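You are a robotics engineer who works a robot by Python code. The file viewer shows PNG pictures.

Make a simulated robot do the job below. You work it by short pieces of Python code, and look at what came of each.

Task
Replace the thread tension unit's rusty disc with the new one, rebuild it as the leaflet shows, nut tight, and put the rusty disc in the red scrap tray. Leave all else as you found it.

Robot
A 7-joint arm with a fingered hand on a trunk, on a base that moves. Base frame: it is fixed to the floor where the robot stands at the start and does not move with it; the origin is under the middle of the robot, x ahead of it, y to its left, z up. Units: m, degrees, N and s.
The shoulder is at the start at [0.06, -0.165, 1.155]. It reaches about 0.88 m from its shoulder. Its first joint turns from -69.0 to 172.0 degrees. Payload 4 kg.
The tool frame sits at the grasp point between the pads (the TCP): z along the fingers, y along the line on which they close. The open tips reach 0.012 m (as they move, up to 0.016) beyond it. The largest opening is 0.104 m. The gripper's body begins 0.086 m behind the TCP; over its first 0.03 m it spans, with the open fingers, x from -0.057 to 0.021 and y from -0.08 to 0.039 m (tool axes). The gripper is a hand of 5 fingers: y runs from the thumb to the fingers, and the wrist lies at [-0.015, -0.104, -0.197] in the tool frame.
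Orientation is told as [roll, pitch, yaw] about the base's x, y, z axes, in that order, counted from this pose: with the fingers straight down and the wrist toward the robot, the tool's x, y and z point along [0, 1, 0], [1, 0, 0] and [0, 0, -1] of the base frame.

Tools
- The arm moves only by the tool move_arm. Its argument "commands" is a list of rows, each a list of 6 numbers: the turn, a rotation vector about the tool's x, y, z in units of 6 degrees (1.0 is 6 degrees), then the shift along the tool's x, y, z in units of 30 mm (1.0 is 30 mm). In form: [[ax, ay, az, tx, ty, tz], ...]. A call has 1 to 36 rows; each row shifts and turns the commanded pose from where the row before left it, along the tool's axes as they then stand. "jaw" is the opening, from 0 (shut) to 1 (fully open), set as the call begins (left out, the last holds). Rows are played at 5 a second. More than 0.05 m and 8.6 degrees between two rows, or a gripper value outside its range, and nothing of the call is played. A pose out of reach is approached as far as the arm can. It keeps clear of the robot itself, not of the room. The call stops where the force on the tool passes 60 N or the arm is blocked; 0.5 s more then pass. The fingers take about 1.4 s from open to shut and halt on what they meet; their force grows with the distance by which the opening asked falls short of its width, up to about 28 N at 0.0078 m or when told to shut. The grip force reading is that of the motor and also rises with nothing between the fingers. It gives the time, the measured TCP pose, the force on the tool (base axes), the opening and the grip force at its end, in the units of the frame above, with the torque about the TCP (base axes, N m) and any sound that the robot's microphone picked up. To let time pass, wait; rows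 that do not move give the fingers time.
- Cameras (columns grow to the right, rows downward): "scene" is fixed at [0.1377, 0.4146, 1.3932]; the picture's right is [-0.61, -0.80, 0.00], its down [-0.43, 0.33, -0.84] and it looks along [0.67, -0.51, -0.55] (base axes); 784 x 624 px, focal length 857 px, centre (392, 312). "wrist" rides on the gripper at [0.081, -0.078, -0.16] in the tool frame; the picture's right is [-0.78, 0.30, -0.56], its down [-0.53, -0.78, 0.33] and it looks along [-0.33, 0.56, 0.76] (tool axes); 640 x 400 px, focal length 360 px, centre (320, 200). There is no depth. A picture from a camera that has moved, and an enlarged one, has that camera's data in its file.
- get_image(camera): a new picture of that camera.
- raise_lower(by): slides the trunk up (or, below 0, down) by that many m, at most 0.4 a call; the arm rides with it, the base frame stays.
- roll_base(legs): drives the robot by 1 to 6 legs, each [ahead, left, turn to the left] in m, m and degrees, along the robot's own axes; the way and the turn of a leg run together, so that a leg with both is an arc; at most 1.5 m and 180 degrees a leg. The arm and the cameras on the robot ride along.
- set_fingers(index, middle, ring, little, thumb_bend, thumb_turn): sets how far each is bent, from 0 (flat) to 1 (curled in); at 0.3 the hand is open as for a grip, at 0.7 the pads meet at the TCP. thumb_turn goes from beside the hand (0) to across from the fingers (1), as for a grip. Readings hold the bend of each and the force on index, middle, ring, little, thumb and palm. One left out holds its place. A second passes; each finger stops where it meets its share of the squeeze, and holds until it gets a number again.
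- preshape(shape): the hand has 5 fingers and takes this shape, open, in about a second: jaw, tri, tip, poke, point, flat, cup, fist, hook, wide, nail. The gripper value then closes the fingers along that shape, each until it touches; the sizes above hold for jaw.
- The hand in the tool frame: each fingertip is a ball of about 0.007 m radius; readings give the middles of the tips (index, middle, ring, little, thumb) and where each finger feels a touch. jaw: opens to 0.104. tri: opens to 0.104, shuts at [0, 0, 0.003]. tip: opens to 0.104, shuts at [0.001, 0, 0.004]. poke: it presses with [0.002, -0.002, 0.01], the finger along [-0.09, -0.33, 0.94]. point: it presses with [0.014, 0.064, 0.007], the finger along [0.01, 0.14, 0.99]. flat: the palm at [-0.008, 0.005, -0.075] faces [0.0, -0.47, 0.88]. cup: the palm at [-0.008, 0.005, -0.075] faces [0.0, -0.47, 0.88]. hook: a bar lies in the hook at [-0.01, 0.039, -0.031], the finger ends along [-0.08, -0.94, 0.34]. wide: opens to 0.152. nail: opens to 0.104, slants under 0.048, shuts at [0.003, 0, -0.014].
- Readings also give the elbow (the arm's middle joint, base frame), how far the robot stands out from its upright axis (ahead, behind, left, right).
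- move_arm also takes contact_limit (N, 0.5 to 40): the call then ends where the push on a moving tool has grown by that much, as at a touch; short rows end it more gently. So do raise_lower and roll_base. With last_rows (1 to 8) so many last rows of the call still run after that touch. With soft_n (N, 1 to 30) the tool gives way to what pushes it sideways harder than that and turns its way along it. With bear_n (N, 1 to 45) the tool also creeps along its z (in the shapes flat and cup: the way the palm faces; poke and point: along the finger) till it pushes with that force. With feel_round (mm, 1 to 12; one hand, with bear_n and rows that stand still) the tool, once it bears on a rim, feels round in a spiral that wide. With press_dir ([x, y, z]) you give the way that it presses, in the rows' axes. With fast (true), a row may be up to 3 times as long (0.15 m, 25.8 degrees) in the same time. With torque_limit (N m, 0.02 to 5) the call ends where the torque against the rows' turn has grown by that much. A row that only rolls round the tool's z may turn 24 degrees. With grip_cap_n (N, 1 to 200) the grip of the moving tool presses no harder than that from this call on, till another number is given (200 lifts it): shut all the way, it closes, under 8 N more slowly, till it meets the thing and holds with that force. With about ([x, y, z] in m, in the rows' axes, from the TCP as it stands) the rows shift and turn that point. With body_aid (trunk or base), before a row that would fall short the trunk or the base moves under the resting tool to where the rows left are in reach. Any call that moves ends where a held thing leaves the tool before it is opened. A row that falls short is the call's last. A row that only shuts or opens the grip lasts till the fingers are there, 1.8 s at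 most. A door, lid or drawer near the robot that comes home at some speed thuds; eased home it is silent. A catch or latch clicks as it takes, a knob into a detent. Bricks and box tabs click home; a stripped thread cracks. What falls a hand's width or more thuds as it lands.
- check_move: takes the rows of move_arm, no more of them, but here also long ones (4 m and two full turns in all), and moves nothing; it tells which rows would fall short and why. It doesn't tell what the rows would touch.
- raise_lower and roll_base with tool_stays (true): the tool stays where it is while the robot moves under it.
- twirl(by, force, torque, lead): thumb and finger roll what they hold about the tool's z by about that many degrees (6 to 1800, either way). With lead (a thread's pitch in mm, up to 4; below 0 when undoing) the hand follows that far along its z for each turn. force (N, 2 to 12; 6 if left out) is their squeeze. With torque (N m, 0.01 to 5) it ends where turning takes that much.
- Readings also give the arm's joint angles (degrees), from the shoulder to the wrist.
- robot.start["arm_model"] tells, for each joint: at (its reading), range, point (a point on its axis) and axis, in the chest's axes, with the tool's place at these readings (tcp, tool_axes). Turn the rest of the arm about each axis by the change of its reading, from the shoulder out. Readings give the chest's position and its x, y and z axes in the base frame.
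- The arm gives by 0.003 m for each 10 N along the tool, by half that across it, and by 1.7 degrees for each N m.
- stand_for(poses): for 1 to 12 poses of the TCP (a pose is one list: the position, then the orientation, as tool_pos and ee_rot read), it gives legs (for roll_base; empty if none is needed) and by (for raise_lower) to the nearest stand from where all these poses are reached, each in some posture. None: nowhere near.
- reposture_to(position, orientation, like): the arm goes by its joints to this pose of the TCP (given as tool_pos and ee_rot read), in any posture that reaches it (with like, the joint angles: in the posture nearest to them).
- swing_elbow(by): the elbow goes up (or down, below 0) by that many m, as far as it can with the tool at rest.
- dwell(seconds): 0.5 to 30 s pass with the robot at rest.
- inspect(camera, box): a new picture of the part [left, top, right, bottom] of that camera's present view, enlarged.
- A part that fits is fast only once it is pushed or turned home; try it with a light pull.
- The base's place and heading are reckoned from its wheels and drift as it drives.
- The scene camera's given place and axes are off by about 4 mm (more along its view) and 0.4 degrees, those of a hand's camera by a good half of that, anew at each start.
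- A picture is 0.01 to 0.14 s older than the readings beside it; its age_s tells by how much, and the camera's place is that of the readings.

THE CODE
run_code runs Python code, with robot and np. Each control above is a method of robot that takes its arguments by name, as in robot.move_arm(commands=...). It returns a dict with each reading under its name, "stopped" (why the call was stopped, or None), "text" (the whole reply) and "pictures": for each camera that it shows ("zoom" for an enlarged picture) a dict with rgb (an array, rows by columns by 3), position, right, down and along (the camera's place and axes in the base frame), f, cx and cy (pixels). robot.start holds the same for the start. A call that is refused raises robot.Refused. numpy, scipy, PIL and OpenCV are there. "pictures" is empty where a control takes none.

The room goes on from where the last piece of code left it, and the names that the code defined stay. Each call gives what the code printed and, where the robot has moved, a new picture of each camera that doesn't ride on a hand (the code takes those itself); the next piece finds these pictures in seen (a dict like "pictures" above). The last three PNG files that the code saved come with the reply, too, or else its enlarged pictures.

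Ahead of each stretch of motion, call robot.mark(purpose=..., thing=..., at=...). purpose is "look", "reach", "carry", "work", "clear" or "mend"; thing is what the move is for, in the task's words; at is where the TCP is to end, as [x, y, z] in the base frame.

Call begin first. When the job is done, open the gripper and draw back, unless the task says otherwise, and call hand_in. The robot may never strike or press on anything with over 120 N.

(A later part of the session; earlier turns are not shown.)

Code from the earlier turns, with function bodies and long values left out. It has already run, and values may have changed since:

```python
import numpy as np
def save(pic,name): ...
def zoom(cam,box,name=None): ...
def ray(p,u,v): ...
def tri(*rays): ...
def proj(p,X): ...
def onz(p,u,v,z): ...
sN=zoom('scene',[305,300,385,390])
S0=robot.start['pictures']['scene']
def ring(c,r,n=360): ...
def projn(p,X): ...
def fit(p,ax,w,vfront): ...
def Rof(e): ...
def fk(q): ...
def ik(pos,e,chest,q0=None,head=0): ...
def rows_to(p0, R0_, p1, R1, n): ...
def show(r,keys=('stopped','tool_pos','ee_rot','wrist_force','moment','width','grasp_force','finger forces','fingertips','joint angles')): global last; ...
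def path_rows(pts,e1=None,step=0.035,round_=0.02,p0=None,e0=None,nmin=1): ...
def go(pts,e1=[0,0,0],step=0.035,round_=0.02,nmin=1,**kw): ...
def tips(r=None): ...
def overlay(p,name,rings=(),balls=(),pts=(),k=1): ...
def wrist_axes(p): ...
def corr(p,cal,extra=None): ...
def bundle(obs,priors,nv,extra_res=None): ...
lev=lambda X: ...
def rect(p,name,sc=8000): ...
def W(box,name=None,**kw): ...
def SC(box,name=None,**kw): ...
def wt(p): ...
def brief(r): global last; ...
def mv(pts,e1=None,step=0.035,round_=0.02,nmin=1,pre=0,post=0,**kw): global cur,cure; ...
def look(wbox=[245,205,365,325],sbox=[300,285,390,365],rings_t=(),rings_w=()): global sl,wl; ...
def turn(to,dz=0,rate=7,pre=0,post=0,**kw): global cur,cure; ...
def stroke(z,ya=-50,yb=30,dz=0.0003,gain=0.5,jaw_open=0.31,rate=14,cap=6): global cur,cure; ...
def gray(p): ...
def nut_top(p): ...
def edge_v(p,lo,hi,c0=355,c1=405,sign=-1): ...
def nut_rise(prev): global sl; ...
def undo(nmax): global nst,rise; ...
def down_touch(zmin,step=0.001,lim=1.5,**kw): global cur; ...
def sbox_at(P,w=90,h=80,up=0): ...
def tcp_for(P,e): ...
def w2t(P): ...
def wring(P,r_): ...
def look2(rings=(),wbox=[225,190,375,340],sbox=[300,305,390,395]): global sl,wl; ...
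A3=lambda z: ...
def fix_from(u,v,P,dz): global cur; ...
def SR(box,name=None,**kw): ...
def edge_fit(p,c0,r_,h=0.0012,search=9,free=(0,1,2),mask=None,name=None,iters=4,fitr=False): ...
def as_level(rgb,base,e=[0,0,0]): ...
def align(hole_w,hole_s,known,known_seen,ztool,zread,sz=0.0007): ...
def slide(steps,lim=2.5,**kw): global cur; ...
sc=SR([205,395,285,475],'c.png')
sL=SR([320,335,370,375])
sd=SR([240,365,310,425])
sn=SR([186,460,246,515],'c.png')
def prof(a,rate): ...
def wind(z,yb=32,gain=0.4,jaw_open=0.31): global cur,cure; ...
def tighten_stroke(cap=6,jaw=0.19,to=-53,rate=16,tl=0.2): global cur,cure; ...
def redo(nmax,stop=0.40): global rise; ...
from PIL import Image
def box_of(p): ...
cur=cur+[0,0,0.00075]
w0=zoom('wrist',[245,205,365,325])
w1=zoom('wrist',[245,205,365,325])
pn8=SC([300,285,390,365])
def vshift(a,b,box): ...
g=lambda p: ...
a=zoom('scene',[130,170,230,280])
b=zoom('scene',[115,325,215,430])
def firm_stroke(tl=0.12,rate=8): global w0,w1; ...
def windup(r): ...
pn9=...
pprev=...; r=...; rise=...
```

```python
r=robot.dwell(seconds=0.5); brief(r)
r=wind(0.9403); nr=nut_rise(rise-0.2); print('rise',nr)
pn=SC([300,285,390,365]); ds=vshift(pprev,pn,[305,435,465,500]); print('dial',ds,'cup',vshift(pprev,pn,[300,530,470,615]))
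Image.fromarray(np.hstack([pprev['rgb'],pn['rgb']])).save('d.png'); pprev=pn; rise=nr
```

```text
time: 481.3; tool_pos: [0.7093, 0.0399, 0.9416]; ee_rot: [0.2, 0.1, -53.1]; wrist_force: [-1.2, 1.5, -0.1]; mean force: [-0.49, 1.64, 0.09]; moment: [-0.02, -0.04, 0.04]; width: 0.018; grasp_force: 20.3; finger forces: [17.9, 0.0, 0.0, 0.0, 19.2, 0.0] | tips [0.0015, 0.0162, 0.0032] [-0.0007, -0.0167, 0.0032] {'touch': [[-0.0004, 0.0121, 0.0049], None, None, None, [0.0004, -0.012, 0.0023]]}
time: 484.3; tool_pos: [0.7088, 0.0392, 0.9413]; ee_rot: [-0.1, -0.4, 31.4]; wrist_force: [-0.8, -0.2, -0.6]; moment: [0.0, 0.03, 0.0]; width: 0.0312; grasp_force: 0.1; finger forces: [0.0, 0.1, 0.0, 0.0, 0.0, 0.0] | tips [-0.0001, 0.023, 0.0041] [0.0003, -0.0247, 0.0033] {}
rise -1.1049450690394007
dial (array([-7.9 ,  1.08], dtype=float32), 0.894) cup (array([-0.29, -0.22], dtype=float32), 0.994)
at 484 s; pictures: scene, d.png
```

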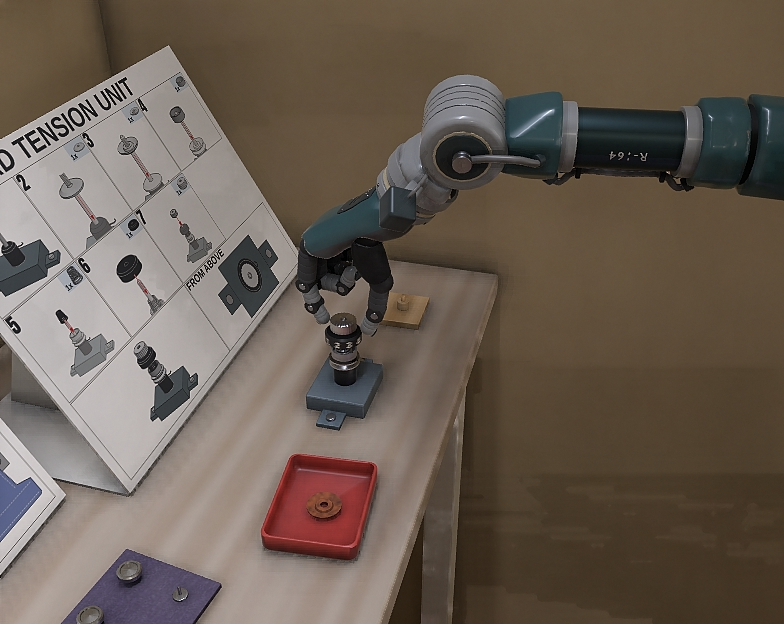

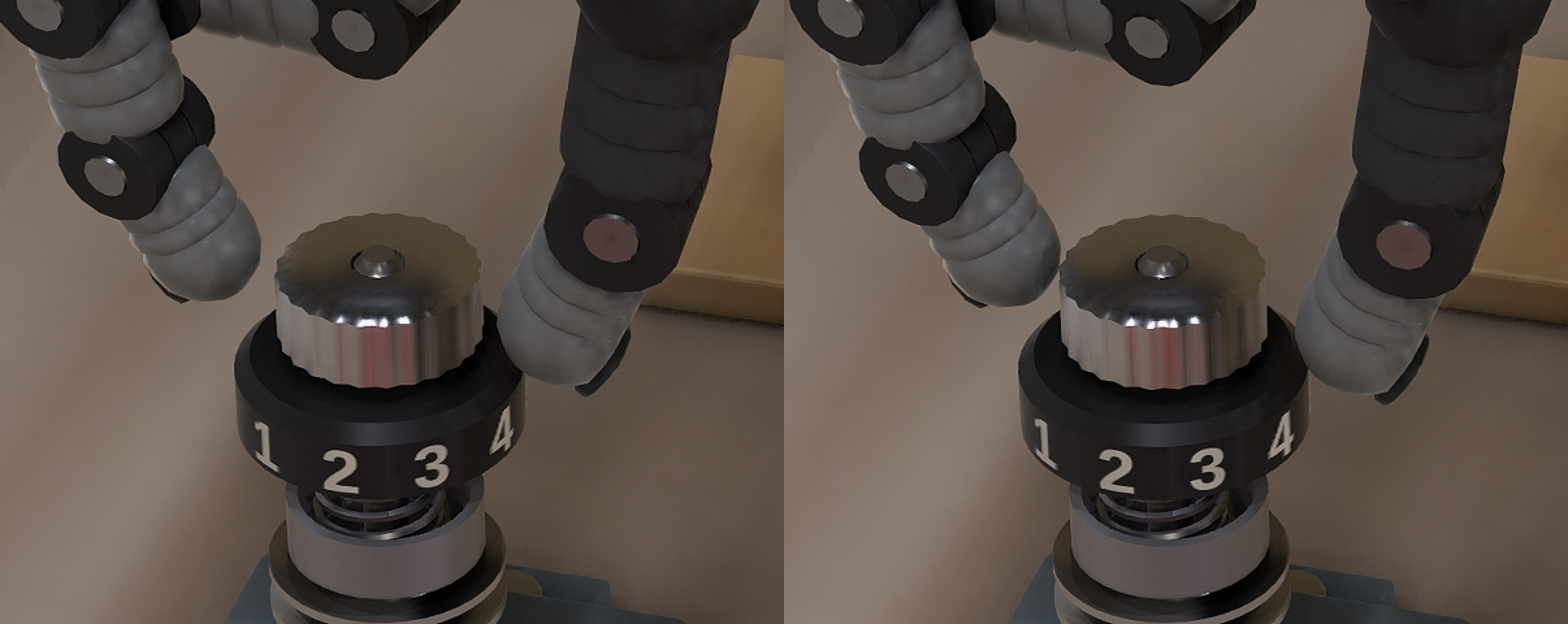

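```python
r=robot.move_arm(commands=[[0.]*6],jaw=0.0,grip_cap_n=20); brief(r); print('windup',windup(r))
w0=zoom('wrist',[245,205,365,325]); sa=SC([300,285,390,365])
r=turn(14,rate=3,post=2,torque_limit=0.18); print('windup',windup(r))
w1=zoom('wrist',[245,205,365,325]); sb=SC([300,285,390,365])
Image.fromarray(np.vstack([w0['rgb'],w1['rgb']])).save('c.png')
Image.fromarray(np.hstack([sa['rgb'],sb['rgb']])).save('d.png')
```

```text
time: 485.6; tool_pos: [0.7082, 0.04, 0.9401]; ee_rot: [0.0, -0.2, 31.5]; wrist_force: [0.3, -0.2, 0.7]; mean force: [0.43, 0.22, 0.28]; moment: [0.01, -0.06, 0.0]; width: 0.0192; grasp_force: 15.4; finger forces: [17.8, 0.0, 0.0, 0.1, 17.3, 0.0] | tips [0.0024, 0.0168, 0.0043] [0.0013, -0.0156, 0.0024] {'touch': [[0.0003, 0.0126, 0.0049], None, None, None, [0.0003, -0.0109, 0.0029]]}
windup 1.9444802136472092
time: 487.8; tool_pos: [0.7084, 0.0405, 0.9401]; ee_rot: [0.0, -0.2, 13.8]; wrist_force: [0.4, 0.5, 1.3]; mean force: [1.17, 1.46, 1.23]; moment: [0.02, -0.04, 0.07]; width: 0.0184; grasp_force: 20.5; finger forces: [19.9, 0.1, 0.0, 0.0, 19.0, 0.0] | tips [0.001, 0.0172, 0.0039] [-0.0008, -0.0159, 0.0017] {'touch': [[0.0005, 0.0131, 0.0038], None, None, None, [-0.0015, -0.0111, 0.0028]]}
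windup 3.1127166203394587
at 488 s; pictures: scene, c.png, d.png
```

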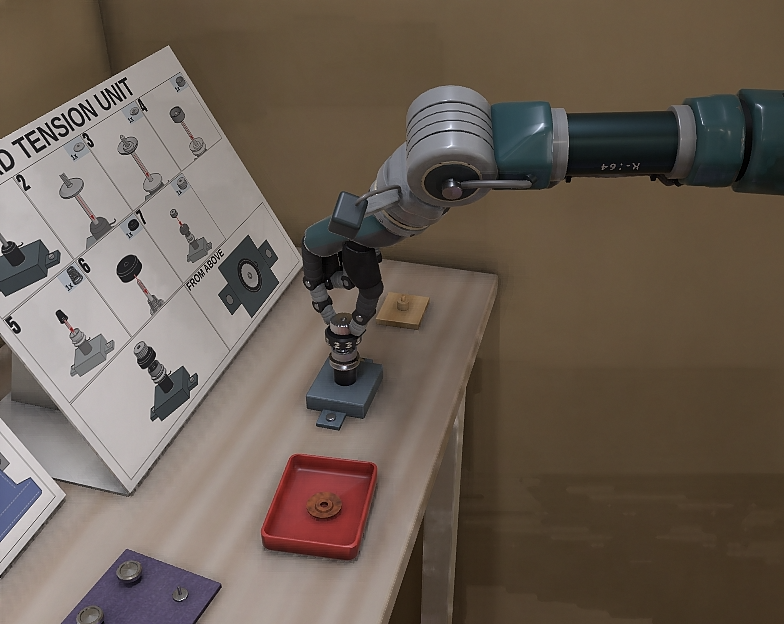

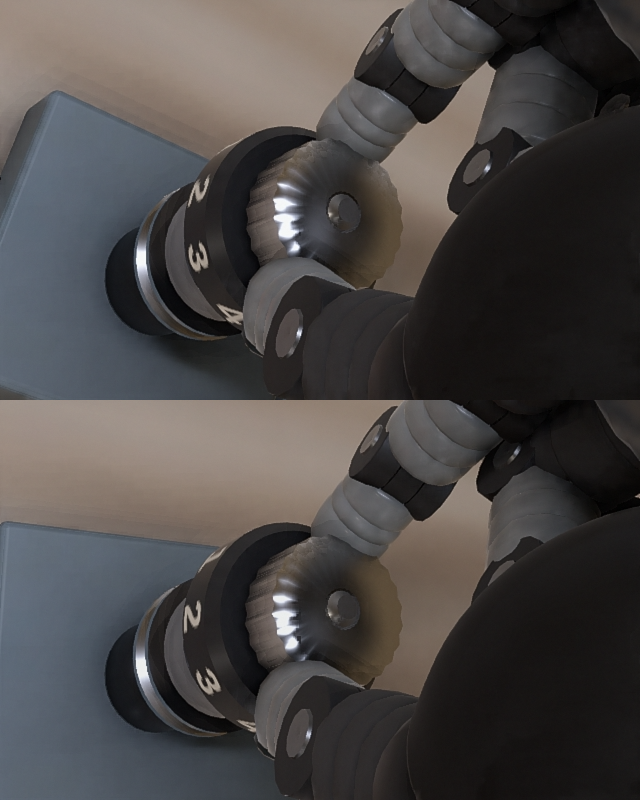

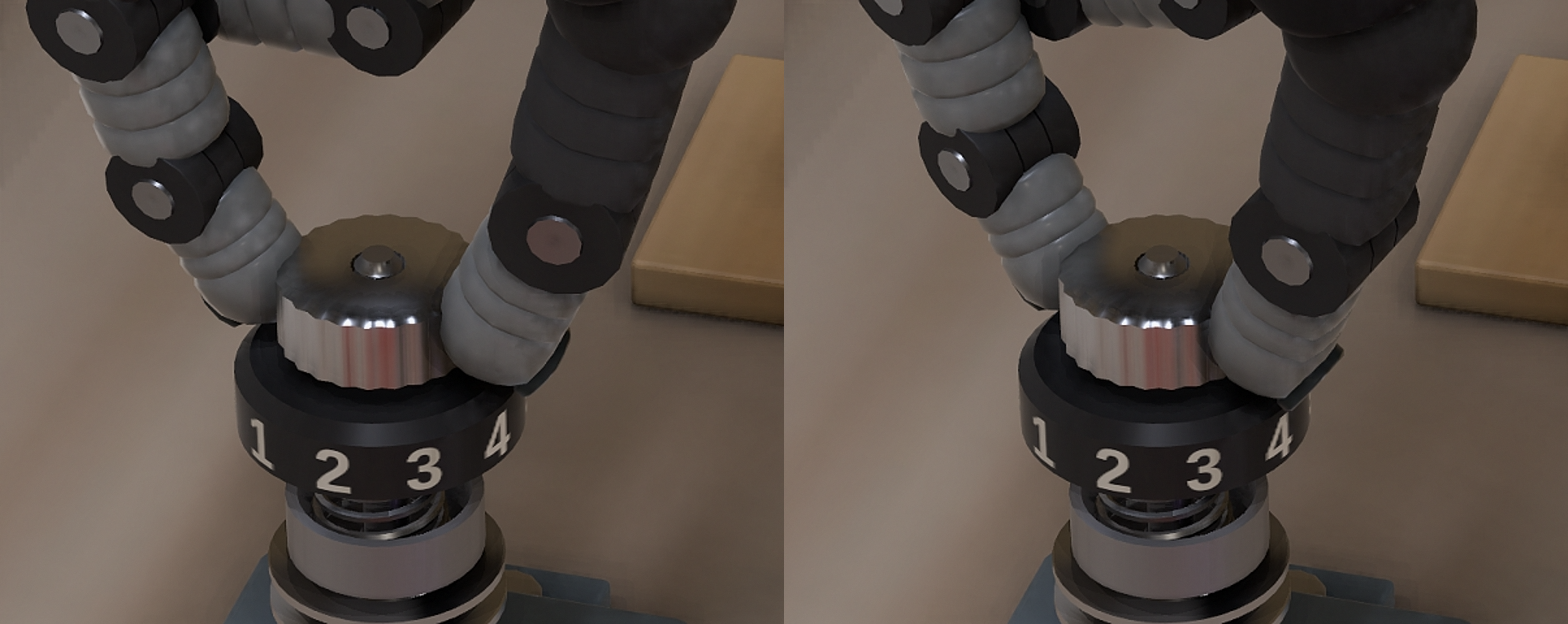

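```python
w0=w1; sa=sb
r=turn(-6,rate=3,post=2,torque_limit=0.12); print('windup',windup(r))
w1=zoom('wrist',[245,205,365,325]); sb=SC([300,285,390,365])
Image.fromarray(np.vstack([w0['rgb'],w1['rgb']])).save('c.png')
Image.fromarray(np.hstack([sa['rgb'],sb['rgb']])).save('d.png')
```

```text
time: 490.1; tool_pos: [0.709, 0.0375, 0.9397]; ee_rot: [0.1, 0.0, -6.2]; wrist_force: [1.1, -2.0, 0.3]; mean force: [1.03, -0.59, -0.32]; moment: [0.01, -0.04, 0.06]; width: 0.0187; grasp_force: 20.2; finger forces: [18.8, 0.0, 0.0, 0.0, 17.5, 0.0] | tips [0.001, 0.0172, 0.0039] [0.0022, -0.0163, 0.0036] {'touch': [[0.0018, 0.013, 0.0045], None, None, None, [0.0013, -0.0115, 0.003]]}
windup -2.0515089764613936
at 490 s; pictures: scene, c.png, d.png
```

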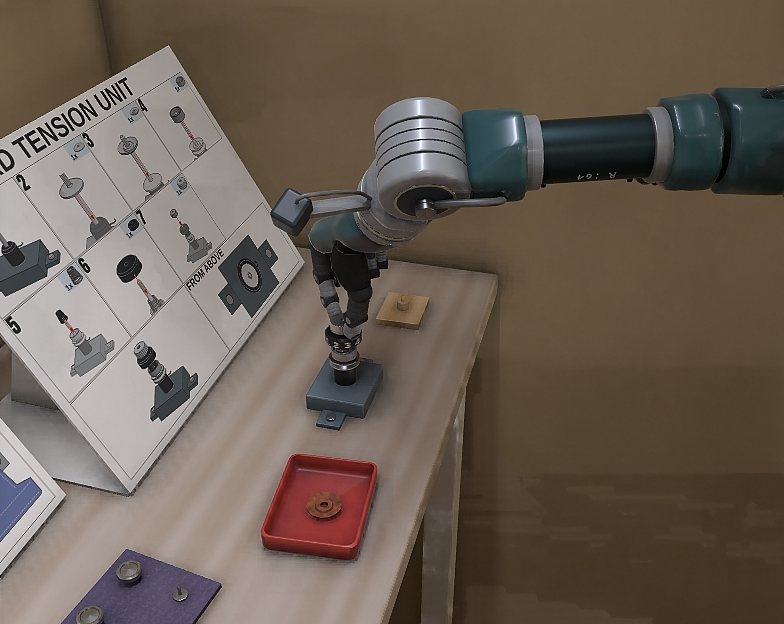

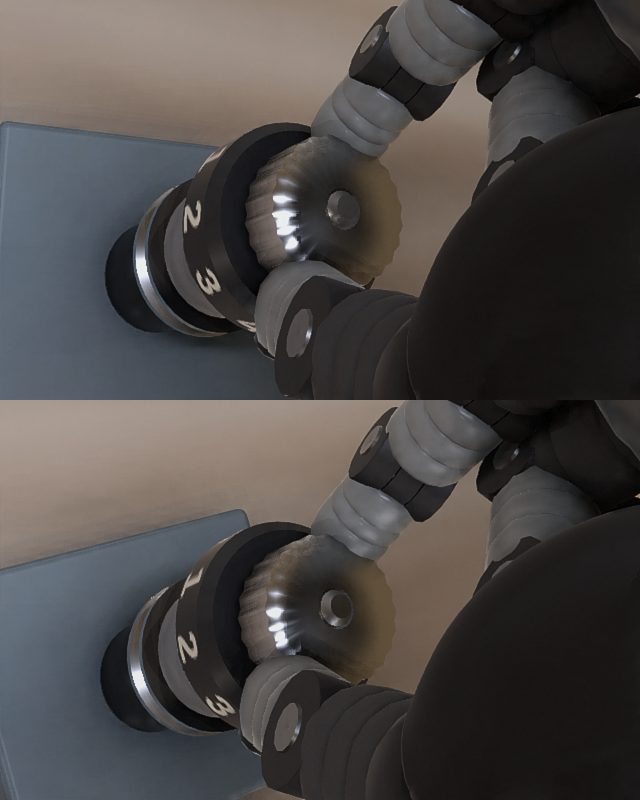

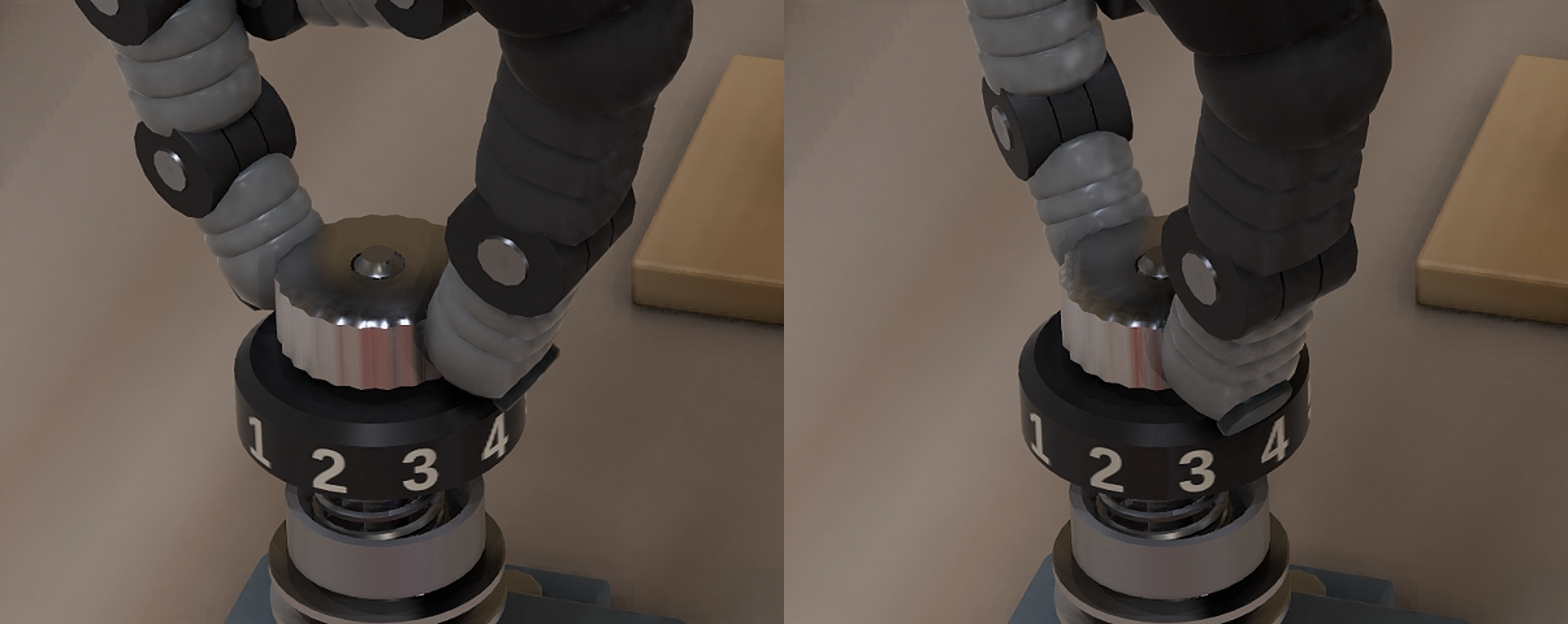

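```python
w0=w1; sa=sb
r=turn(-53,rate=4,post=2,torque_limit=0.12); print('windup',windup(r))
w1=zoom('wrist',[245,205,365,325]); sb=SC([300,285,390,365])
Image.fromarray(np.vstack([w0['rgb'],w1['rgb']])).save('c.png')
Image.fromarray(np.hstack([sa['rgb'],sb['rgb']])).save('d.png')
```

```text
time: 493.6; tool_pos: [0.7079, 0.0397, 0.9406]; ee_rot: [0.0, 0.1, -53.2]; wrist_force: [-2.0, 1.7, -0.2]; mean force: [-1.72, 0.72, 0.13]; moment: [-0.04, -0.06, 0.14]; width: 0.0182; grasp_force: 20.3; finger forces: [18.1, 0.0, 0.1, 0.0, 19.5, 0.0] | tips [0.0013, 0.0154, 0.0045] [0.0017, -0.0164, 0.0028] {'touch': [[0.001, 0.0133, 0.0034], None, None, None, [0.0014, -0.0121, 0.0031]]}
windup -0.7206636225176557
at 494 s; pictures: scene, c.png, d.png
```

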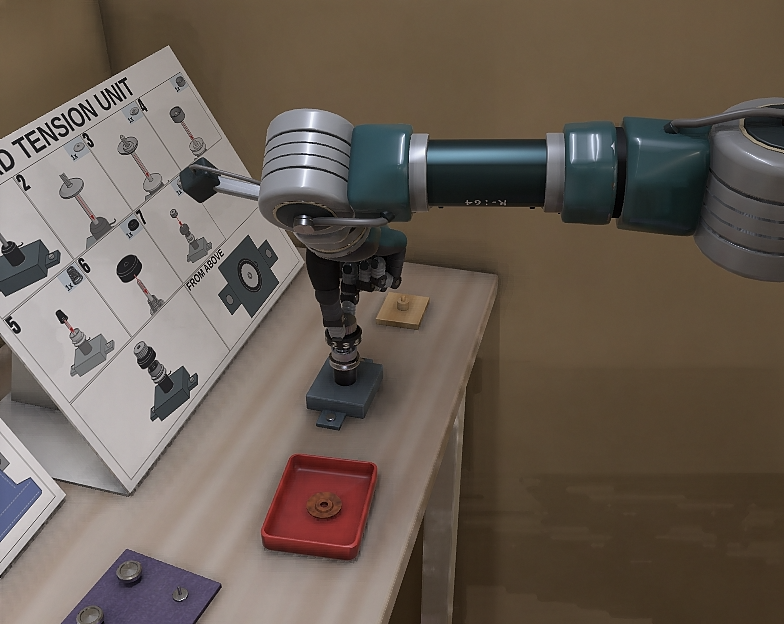

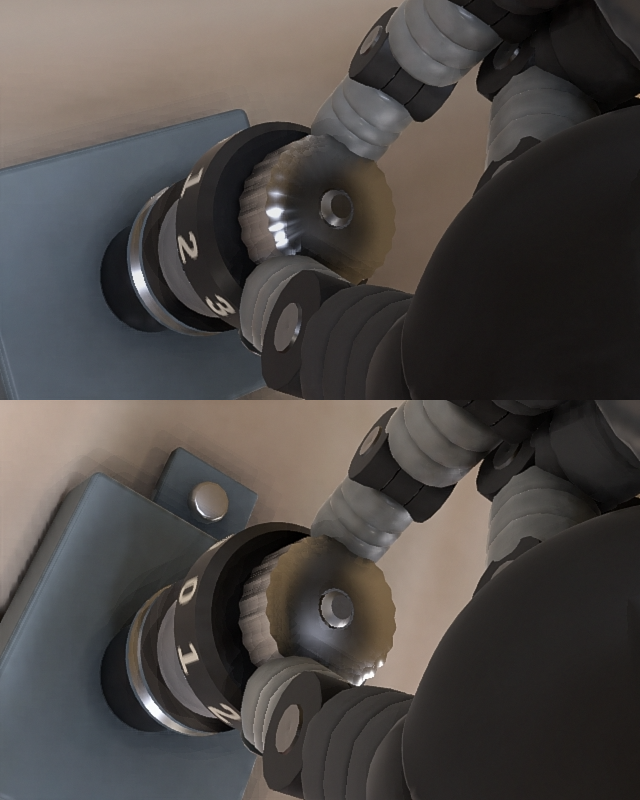

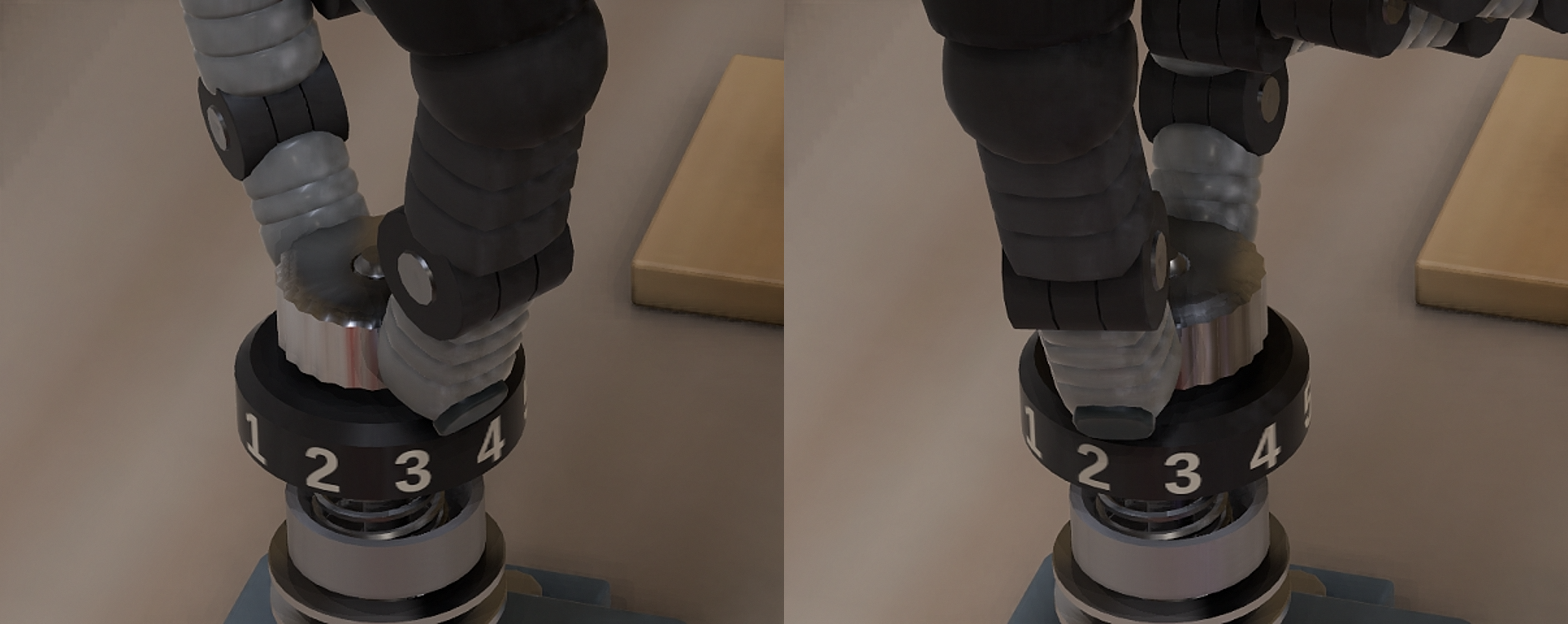

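```python
q=robot.get_image(camera='wrist'); print([k for k in q.keys()]); print(q['text'][:600])
if 'moment' in q:
    M=np.array([robot.get_image(camera='wrist')['moment'] for _ in range(8)])
else:
    M=np.array([robot.dwell(seconds=0.5)['moment'] for _ in range(3)])
print(M,M.mean(0))
```

```text
['stopped', 'text', 'taken', 'pictures']
taken
[[ 0.03 -0.02  0.1 ]
 [ 0.   -0.04  0.1 ]
 [ 0.   -0.02  0.12]] [ 0.01   -0.0267  0.1067]
at 495 s; pictures: scene
```

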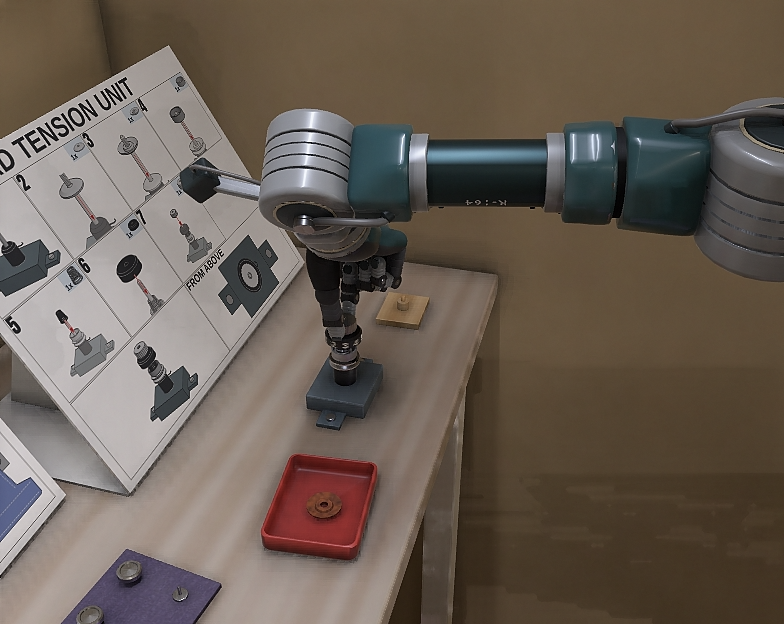

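```python
r=wind(0.9402); nr=nut_rise(rise-0.2); print('rise',nr); rise=nr
pn=SC([300,285,390,365]); print('cup',vshift(pprev,pn,[300,530,470,615]))
Image.fromarray(np.hstack([pprev['rgb'],pn['rgb']])).save('e.png'); pprev=pn
r=robot.move_arm(commands=[[0.]*6],jaw=0.0,grip_cap_n=20); brief(r); print('windup',windup(r))
w0=zoom('wrist',[245,205,365,325]); sa=SC([300,285,390,365])
r=turn(-8,rate=4,post=2,torque_limit=0.2); print('windup',windup(r))
w1=zoom('wrist',[245,205,365,325]); sb=SC([300,285,390,365])
Image.fromarray(np.vstack([w0['rgb'],w1['rgb']])).save('c.png')
Image.fromarray(np.hstack([sa['rgb'],sb['rgb']])).save('d.png')
```

```text
time: 498.0; tool_pos: [0.7097, 0.0383, 0.9413]; ee_rot: [0.0, -0.3, 31.7]; wrist_force: [-0.4, -0.5, -0.1]; moment: [-0.01, 0.02, -0.02]; width: 0.0324; grasp_force: 0.0; finger forces: [0.0, 0.1, 0.0, 0.0, 0.1, 0.0] | tips [0.0005, 0.0244, 0.0043] [0.0005, -0.0251, 0.0025] {}
rise -1.287869410396088
cup (array([-0.01,  0.14], dtype=float32), 0.985)
time: 499.5; tool_pos: [0.7081, 0.0397, 0.9384]; ee_rot: [0.1, -0.3, 31.5]; wrist_force: [0.7, 1.2, 0.2]; mean force: [0.18, 0.35, 0.08]; moment: [0.02, 0.0, 0.03]; width: 0.0178; grasp_force: 20.2; finger forces: [19.9, 0.0, 0.0, 0.0, 18.8, 0.1] | tips [-0.0007, 0.0161, 0.0044] [-0.0001, -0.0159, 0.0033] {'touch': [[-0.0001, 0.0126, 0.0042], None, None, None, [-0.0003, -0.0119, 0.0025]]}
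windup -1.0741699983726205
time: 503.5; tool_pos: [0.7092, 0.0392, 0.9401]; ee_rot: [0.2, -0.1, -8.1]; wrist_force: [1.7, -2.1, 0.7]; mean force: [1.41, -1.08, 0.06]; moment: [-0.02, -0.03, 0.15]; width: 0.0166; grasp_force: 20.1; finger forces: [20.7, 0.0, 0.0, 0.0, 19.6, 0.0] | tips [0.0024, 0.0152, 0.0035] [-0.0001, -0.0172, 0.0032] {'touch': [[0.0005, 0.0127, 0.0041], None, None, None, [0.0009, -0.0122, 0.0032]]}
windup 4.4122280782547305
at 504 s; pictures: scene, e.png, c.png, d.png
```

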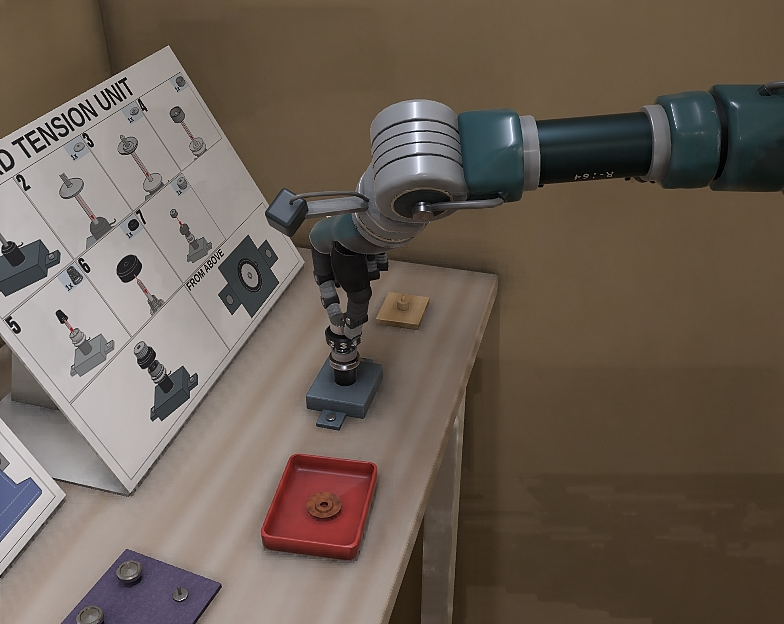

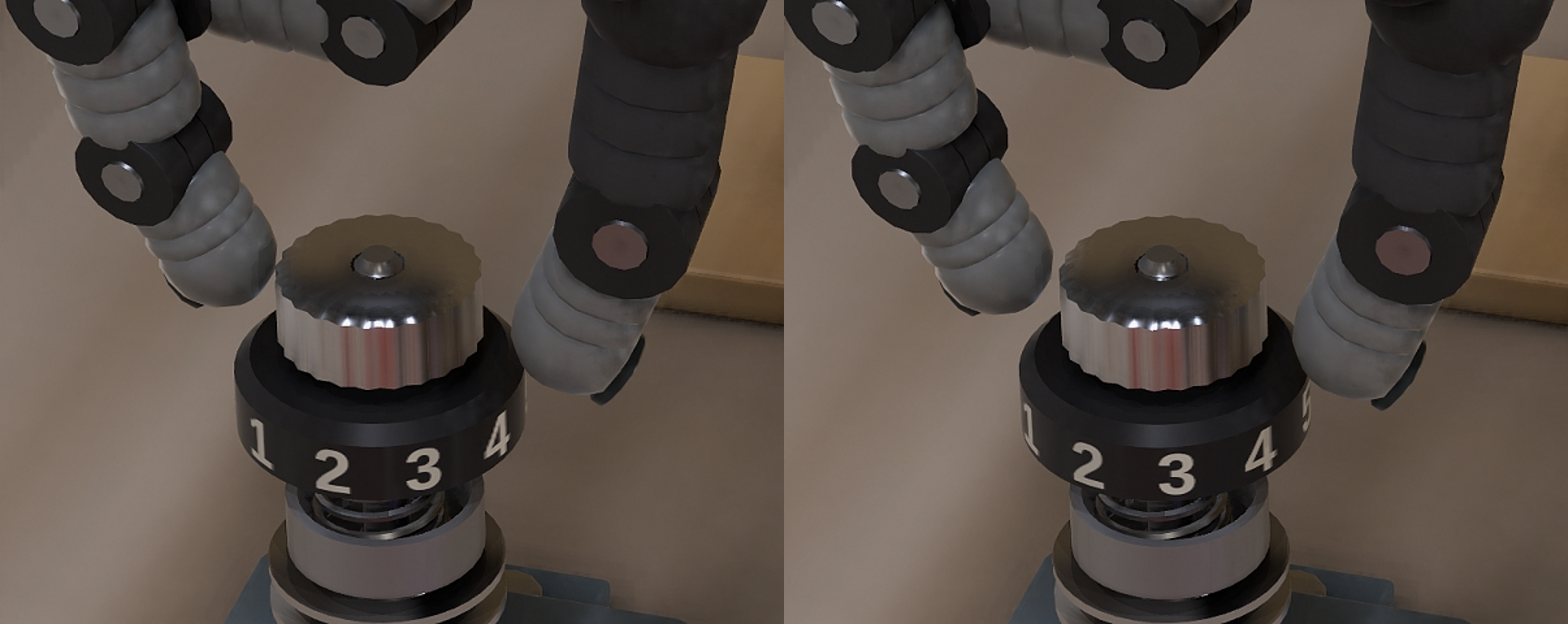

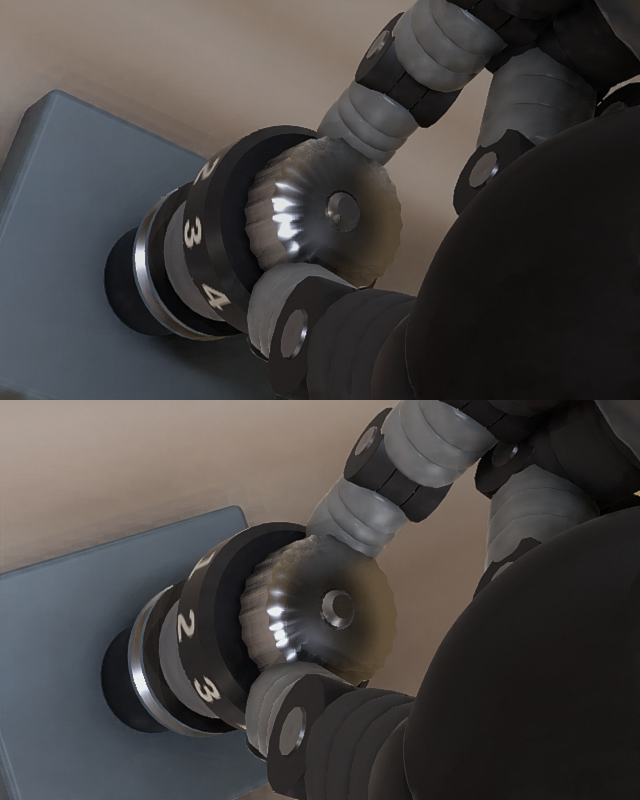

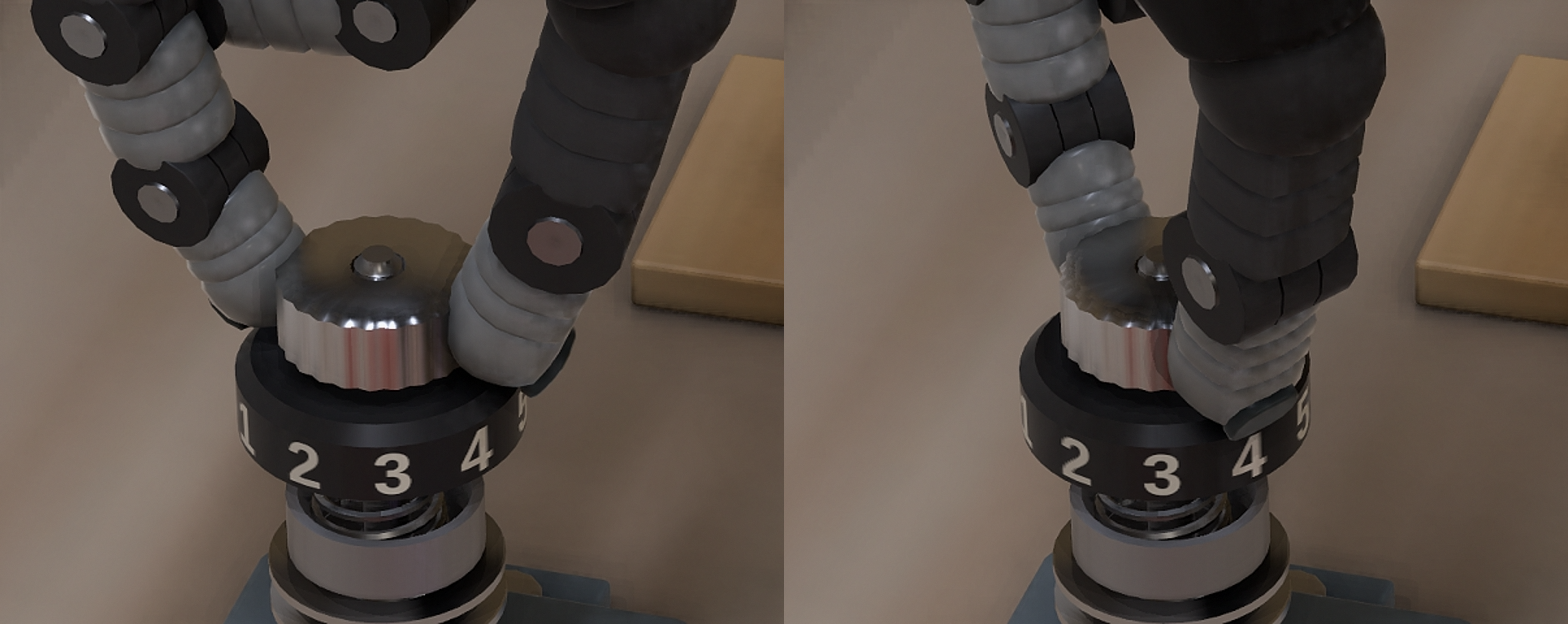

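```python
w0=w1; sa=sb
r=turn(-48,rate=4,post=2,torque_limit=0.08); print('windup',windup(r)); print(r['text'][:300])
w1=zoom('wrist',[245,205,365,325]); sb=SC([300,285,390,365])
Image.fromarray(np.vstack([w0['rgb'],w1['rgb']])).save('c.png')
Image.fromarray(np.hstack([sa['rgb'],sb['rgb']])).save('d.png')
```

```text
time: 508.6; tool_pos: [0.7092, 0.04, 0.9393]; ee_rot: [0.1, 0.0, -48.1]; wrist_force: [-0.8, -1.5, 1.2]; mean force: [-0.92, -1.41, -0.47]; moment: [0.0, 0.01, 0.22]; width: 0.0167; grasp_force: 20.3; finger forces: [19.6, 0.1, 0.0, 0.1, 20.1, 0.0] | tips [0.0008, 0.016, 0.0035] [-0.0001, -0.0172, 0.0032] {'touch': [[0.0003, 0.0122, 0.0044], None, None, None, [0.0016, -0.0119, 0.0029]]}
windup 1.552818544938002
time: 508.6
tool_pos: [0.7092, 0.04, 0.9393]
ee_rot: [0.1, 0.0, -48.1]
wrist_force: [-0.8, -1.5, 1.2]
mean force: [-0.92, -1.41, -0.47]
moment: [0.0, 0.01, 0.22]
width: 0.0167
grasp_force: 20.3
shape: tip
bend: [0.62, 1.0, 1.0, 1.0, 0.63, 1.0]
finger forces: [19.6, 0.1, 0.0, 0.1, 20.1, 0.0]
fingerti
at 509 s; pictures: scene, c.png, d.png
```

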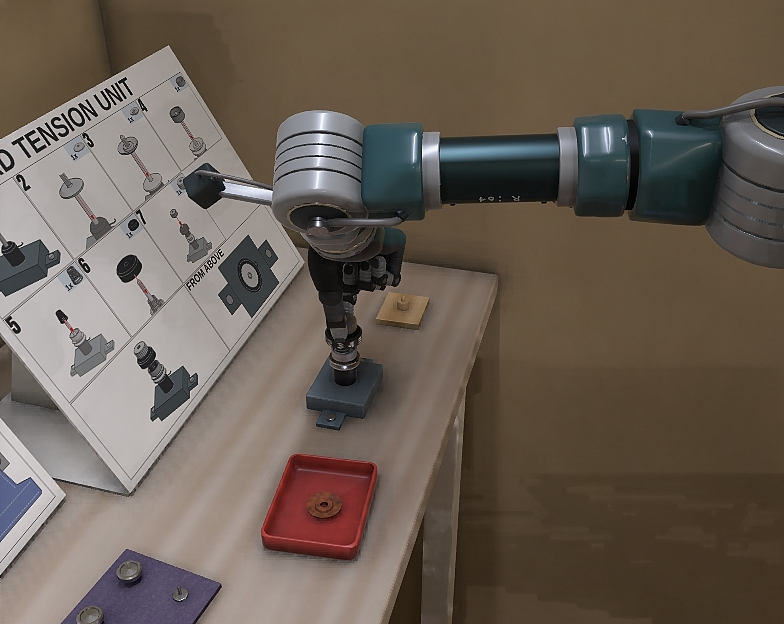

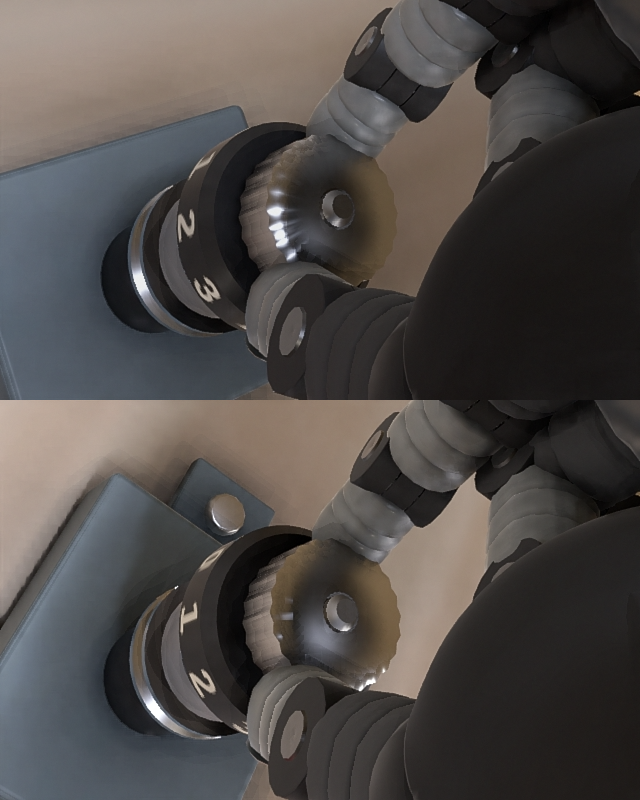

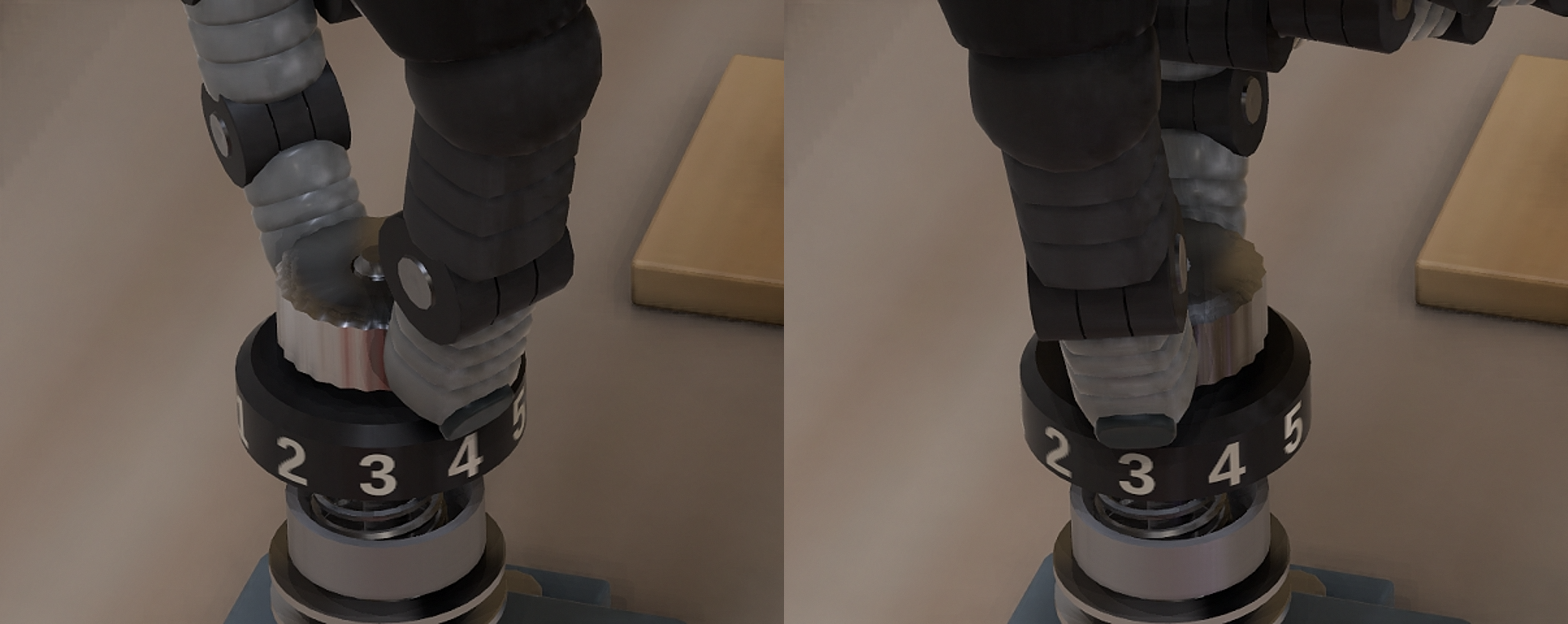

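```python
robot.mark(purpose="clear",thing="nut",at=[0.60,-0.01,1.04])
r=mv([[cur[0],cur[1],0.99],[0.60,-0.01,1.04]],e1=[0,0,0],step=0.025,round_=0.02,pre=3,jaw=1.0)
print(r['text'])
print('rise',nut_rise(-1.5))
a=SR([300,300,390,400]); b=SR([250,440,390,570])
Image.fromarray(np.hstack([sN['rgb'],a['rgb']])).save('c.png')
Image.fromarray(np.hstack([S0['rgb'],b['rgb']])).save('d.png')
wv=robot.get_image(camera='wrist')['pictures']['wrist']
Image.fromarray(wv['rgb']).resize((1280,800),Image.LANCZOS).save('e.png')
```

```text
time: 516.6; tool_pos: [0.598, -0.0075, 1.0407]; ee_rot: [0.1, -0.2, -0.7]; wrist_force: [-0.2, -0.1, -0.3]; moment: [0.04, -0.01, 0.0]; width: 0.0948; grasp_force: 0.0; finger forces: [0.0, 0.0, 0.0, 0.0, 0.0, 0.0] | tips [0.0002, 0.054, 0.0042] [-0.0003, -0.0603, 0.0004] {}
   meas-cmd mm [-2.   2.5  0.7]
time: 516.6
tool_pos: [0.598, -0.0075, 1.0407]
ee_rot: [0.1, -0.2, -0.7]
wrist_force: [-0.2, -0.1, -0.3]
moment: [0.04, -0.01, 0.0]
width: 0.0948
grasp_force: 0.0
shape: tip
bend: [0.33, 0.93, 0.95, 0.96, 0.34, 0.97]
finger forces: [0.0, 0.0, 0.0, 0.0, 0.0, 0.0]
fingertips: [[0.0002, 0.054, 0.0042], [-0.0089, -0.004, -0.0472], [-0.0247, -0.0071, -0.0551], [-0.037, -0.0078, -0.0623], [-0.0003, -0.0603, 0.0004]]
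joint angles: [101.0, 28.8, -86.9, 97.6, -114.3, 84.0, -109.9]
elbow: [0.3604, -0.3127, 1.1986]
joints allow a turn about the tool's z of: [120.0, -40.0]
trunk travel left (down, up): [-0.63, 0.28]
robot x, y, heading: [0.0023, -0.0053, -0.0]
stands out: [0.662, 0.24, 0.24, 0.378]
chest position: [0.004, -0.0027, 1.1379]
chest axes: [[1.0, 0.0, -0.003], [0.0, 1.0, 0.0018], [0.003, -0.0018, 1.0]]
rise -1.4355366249936266
at 519 s; pictures: scene, c.png, d.png, e.png
```

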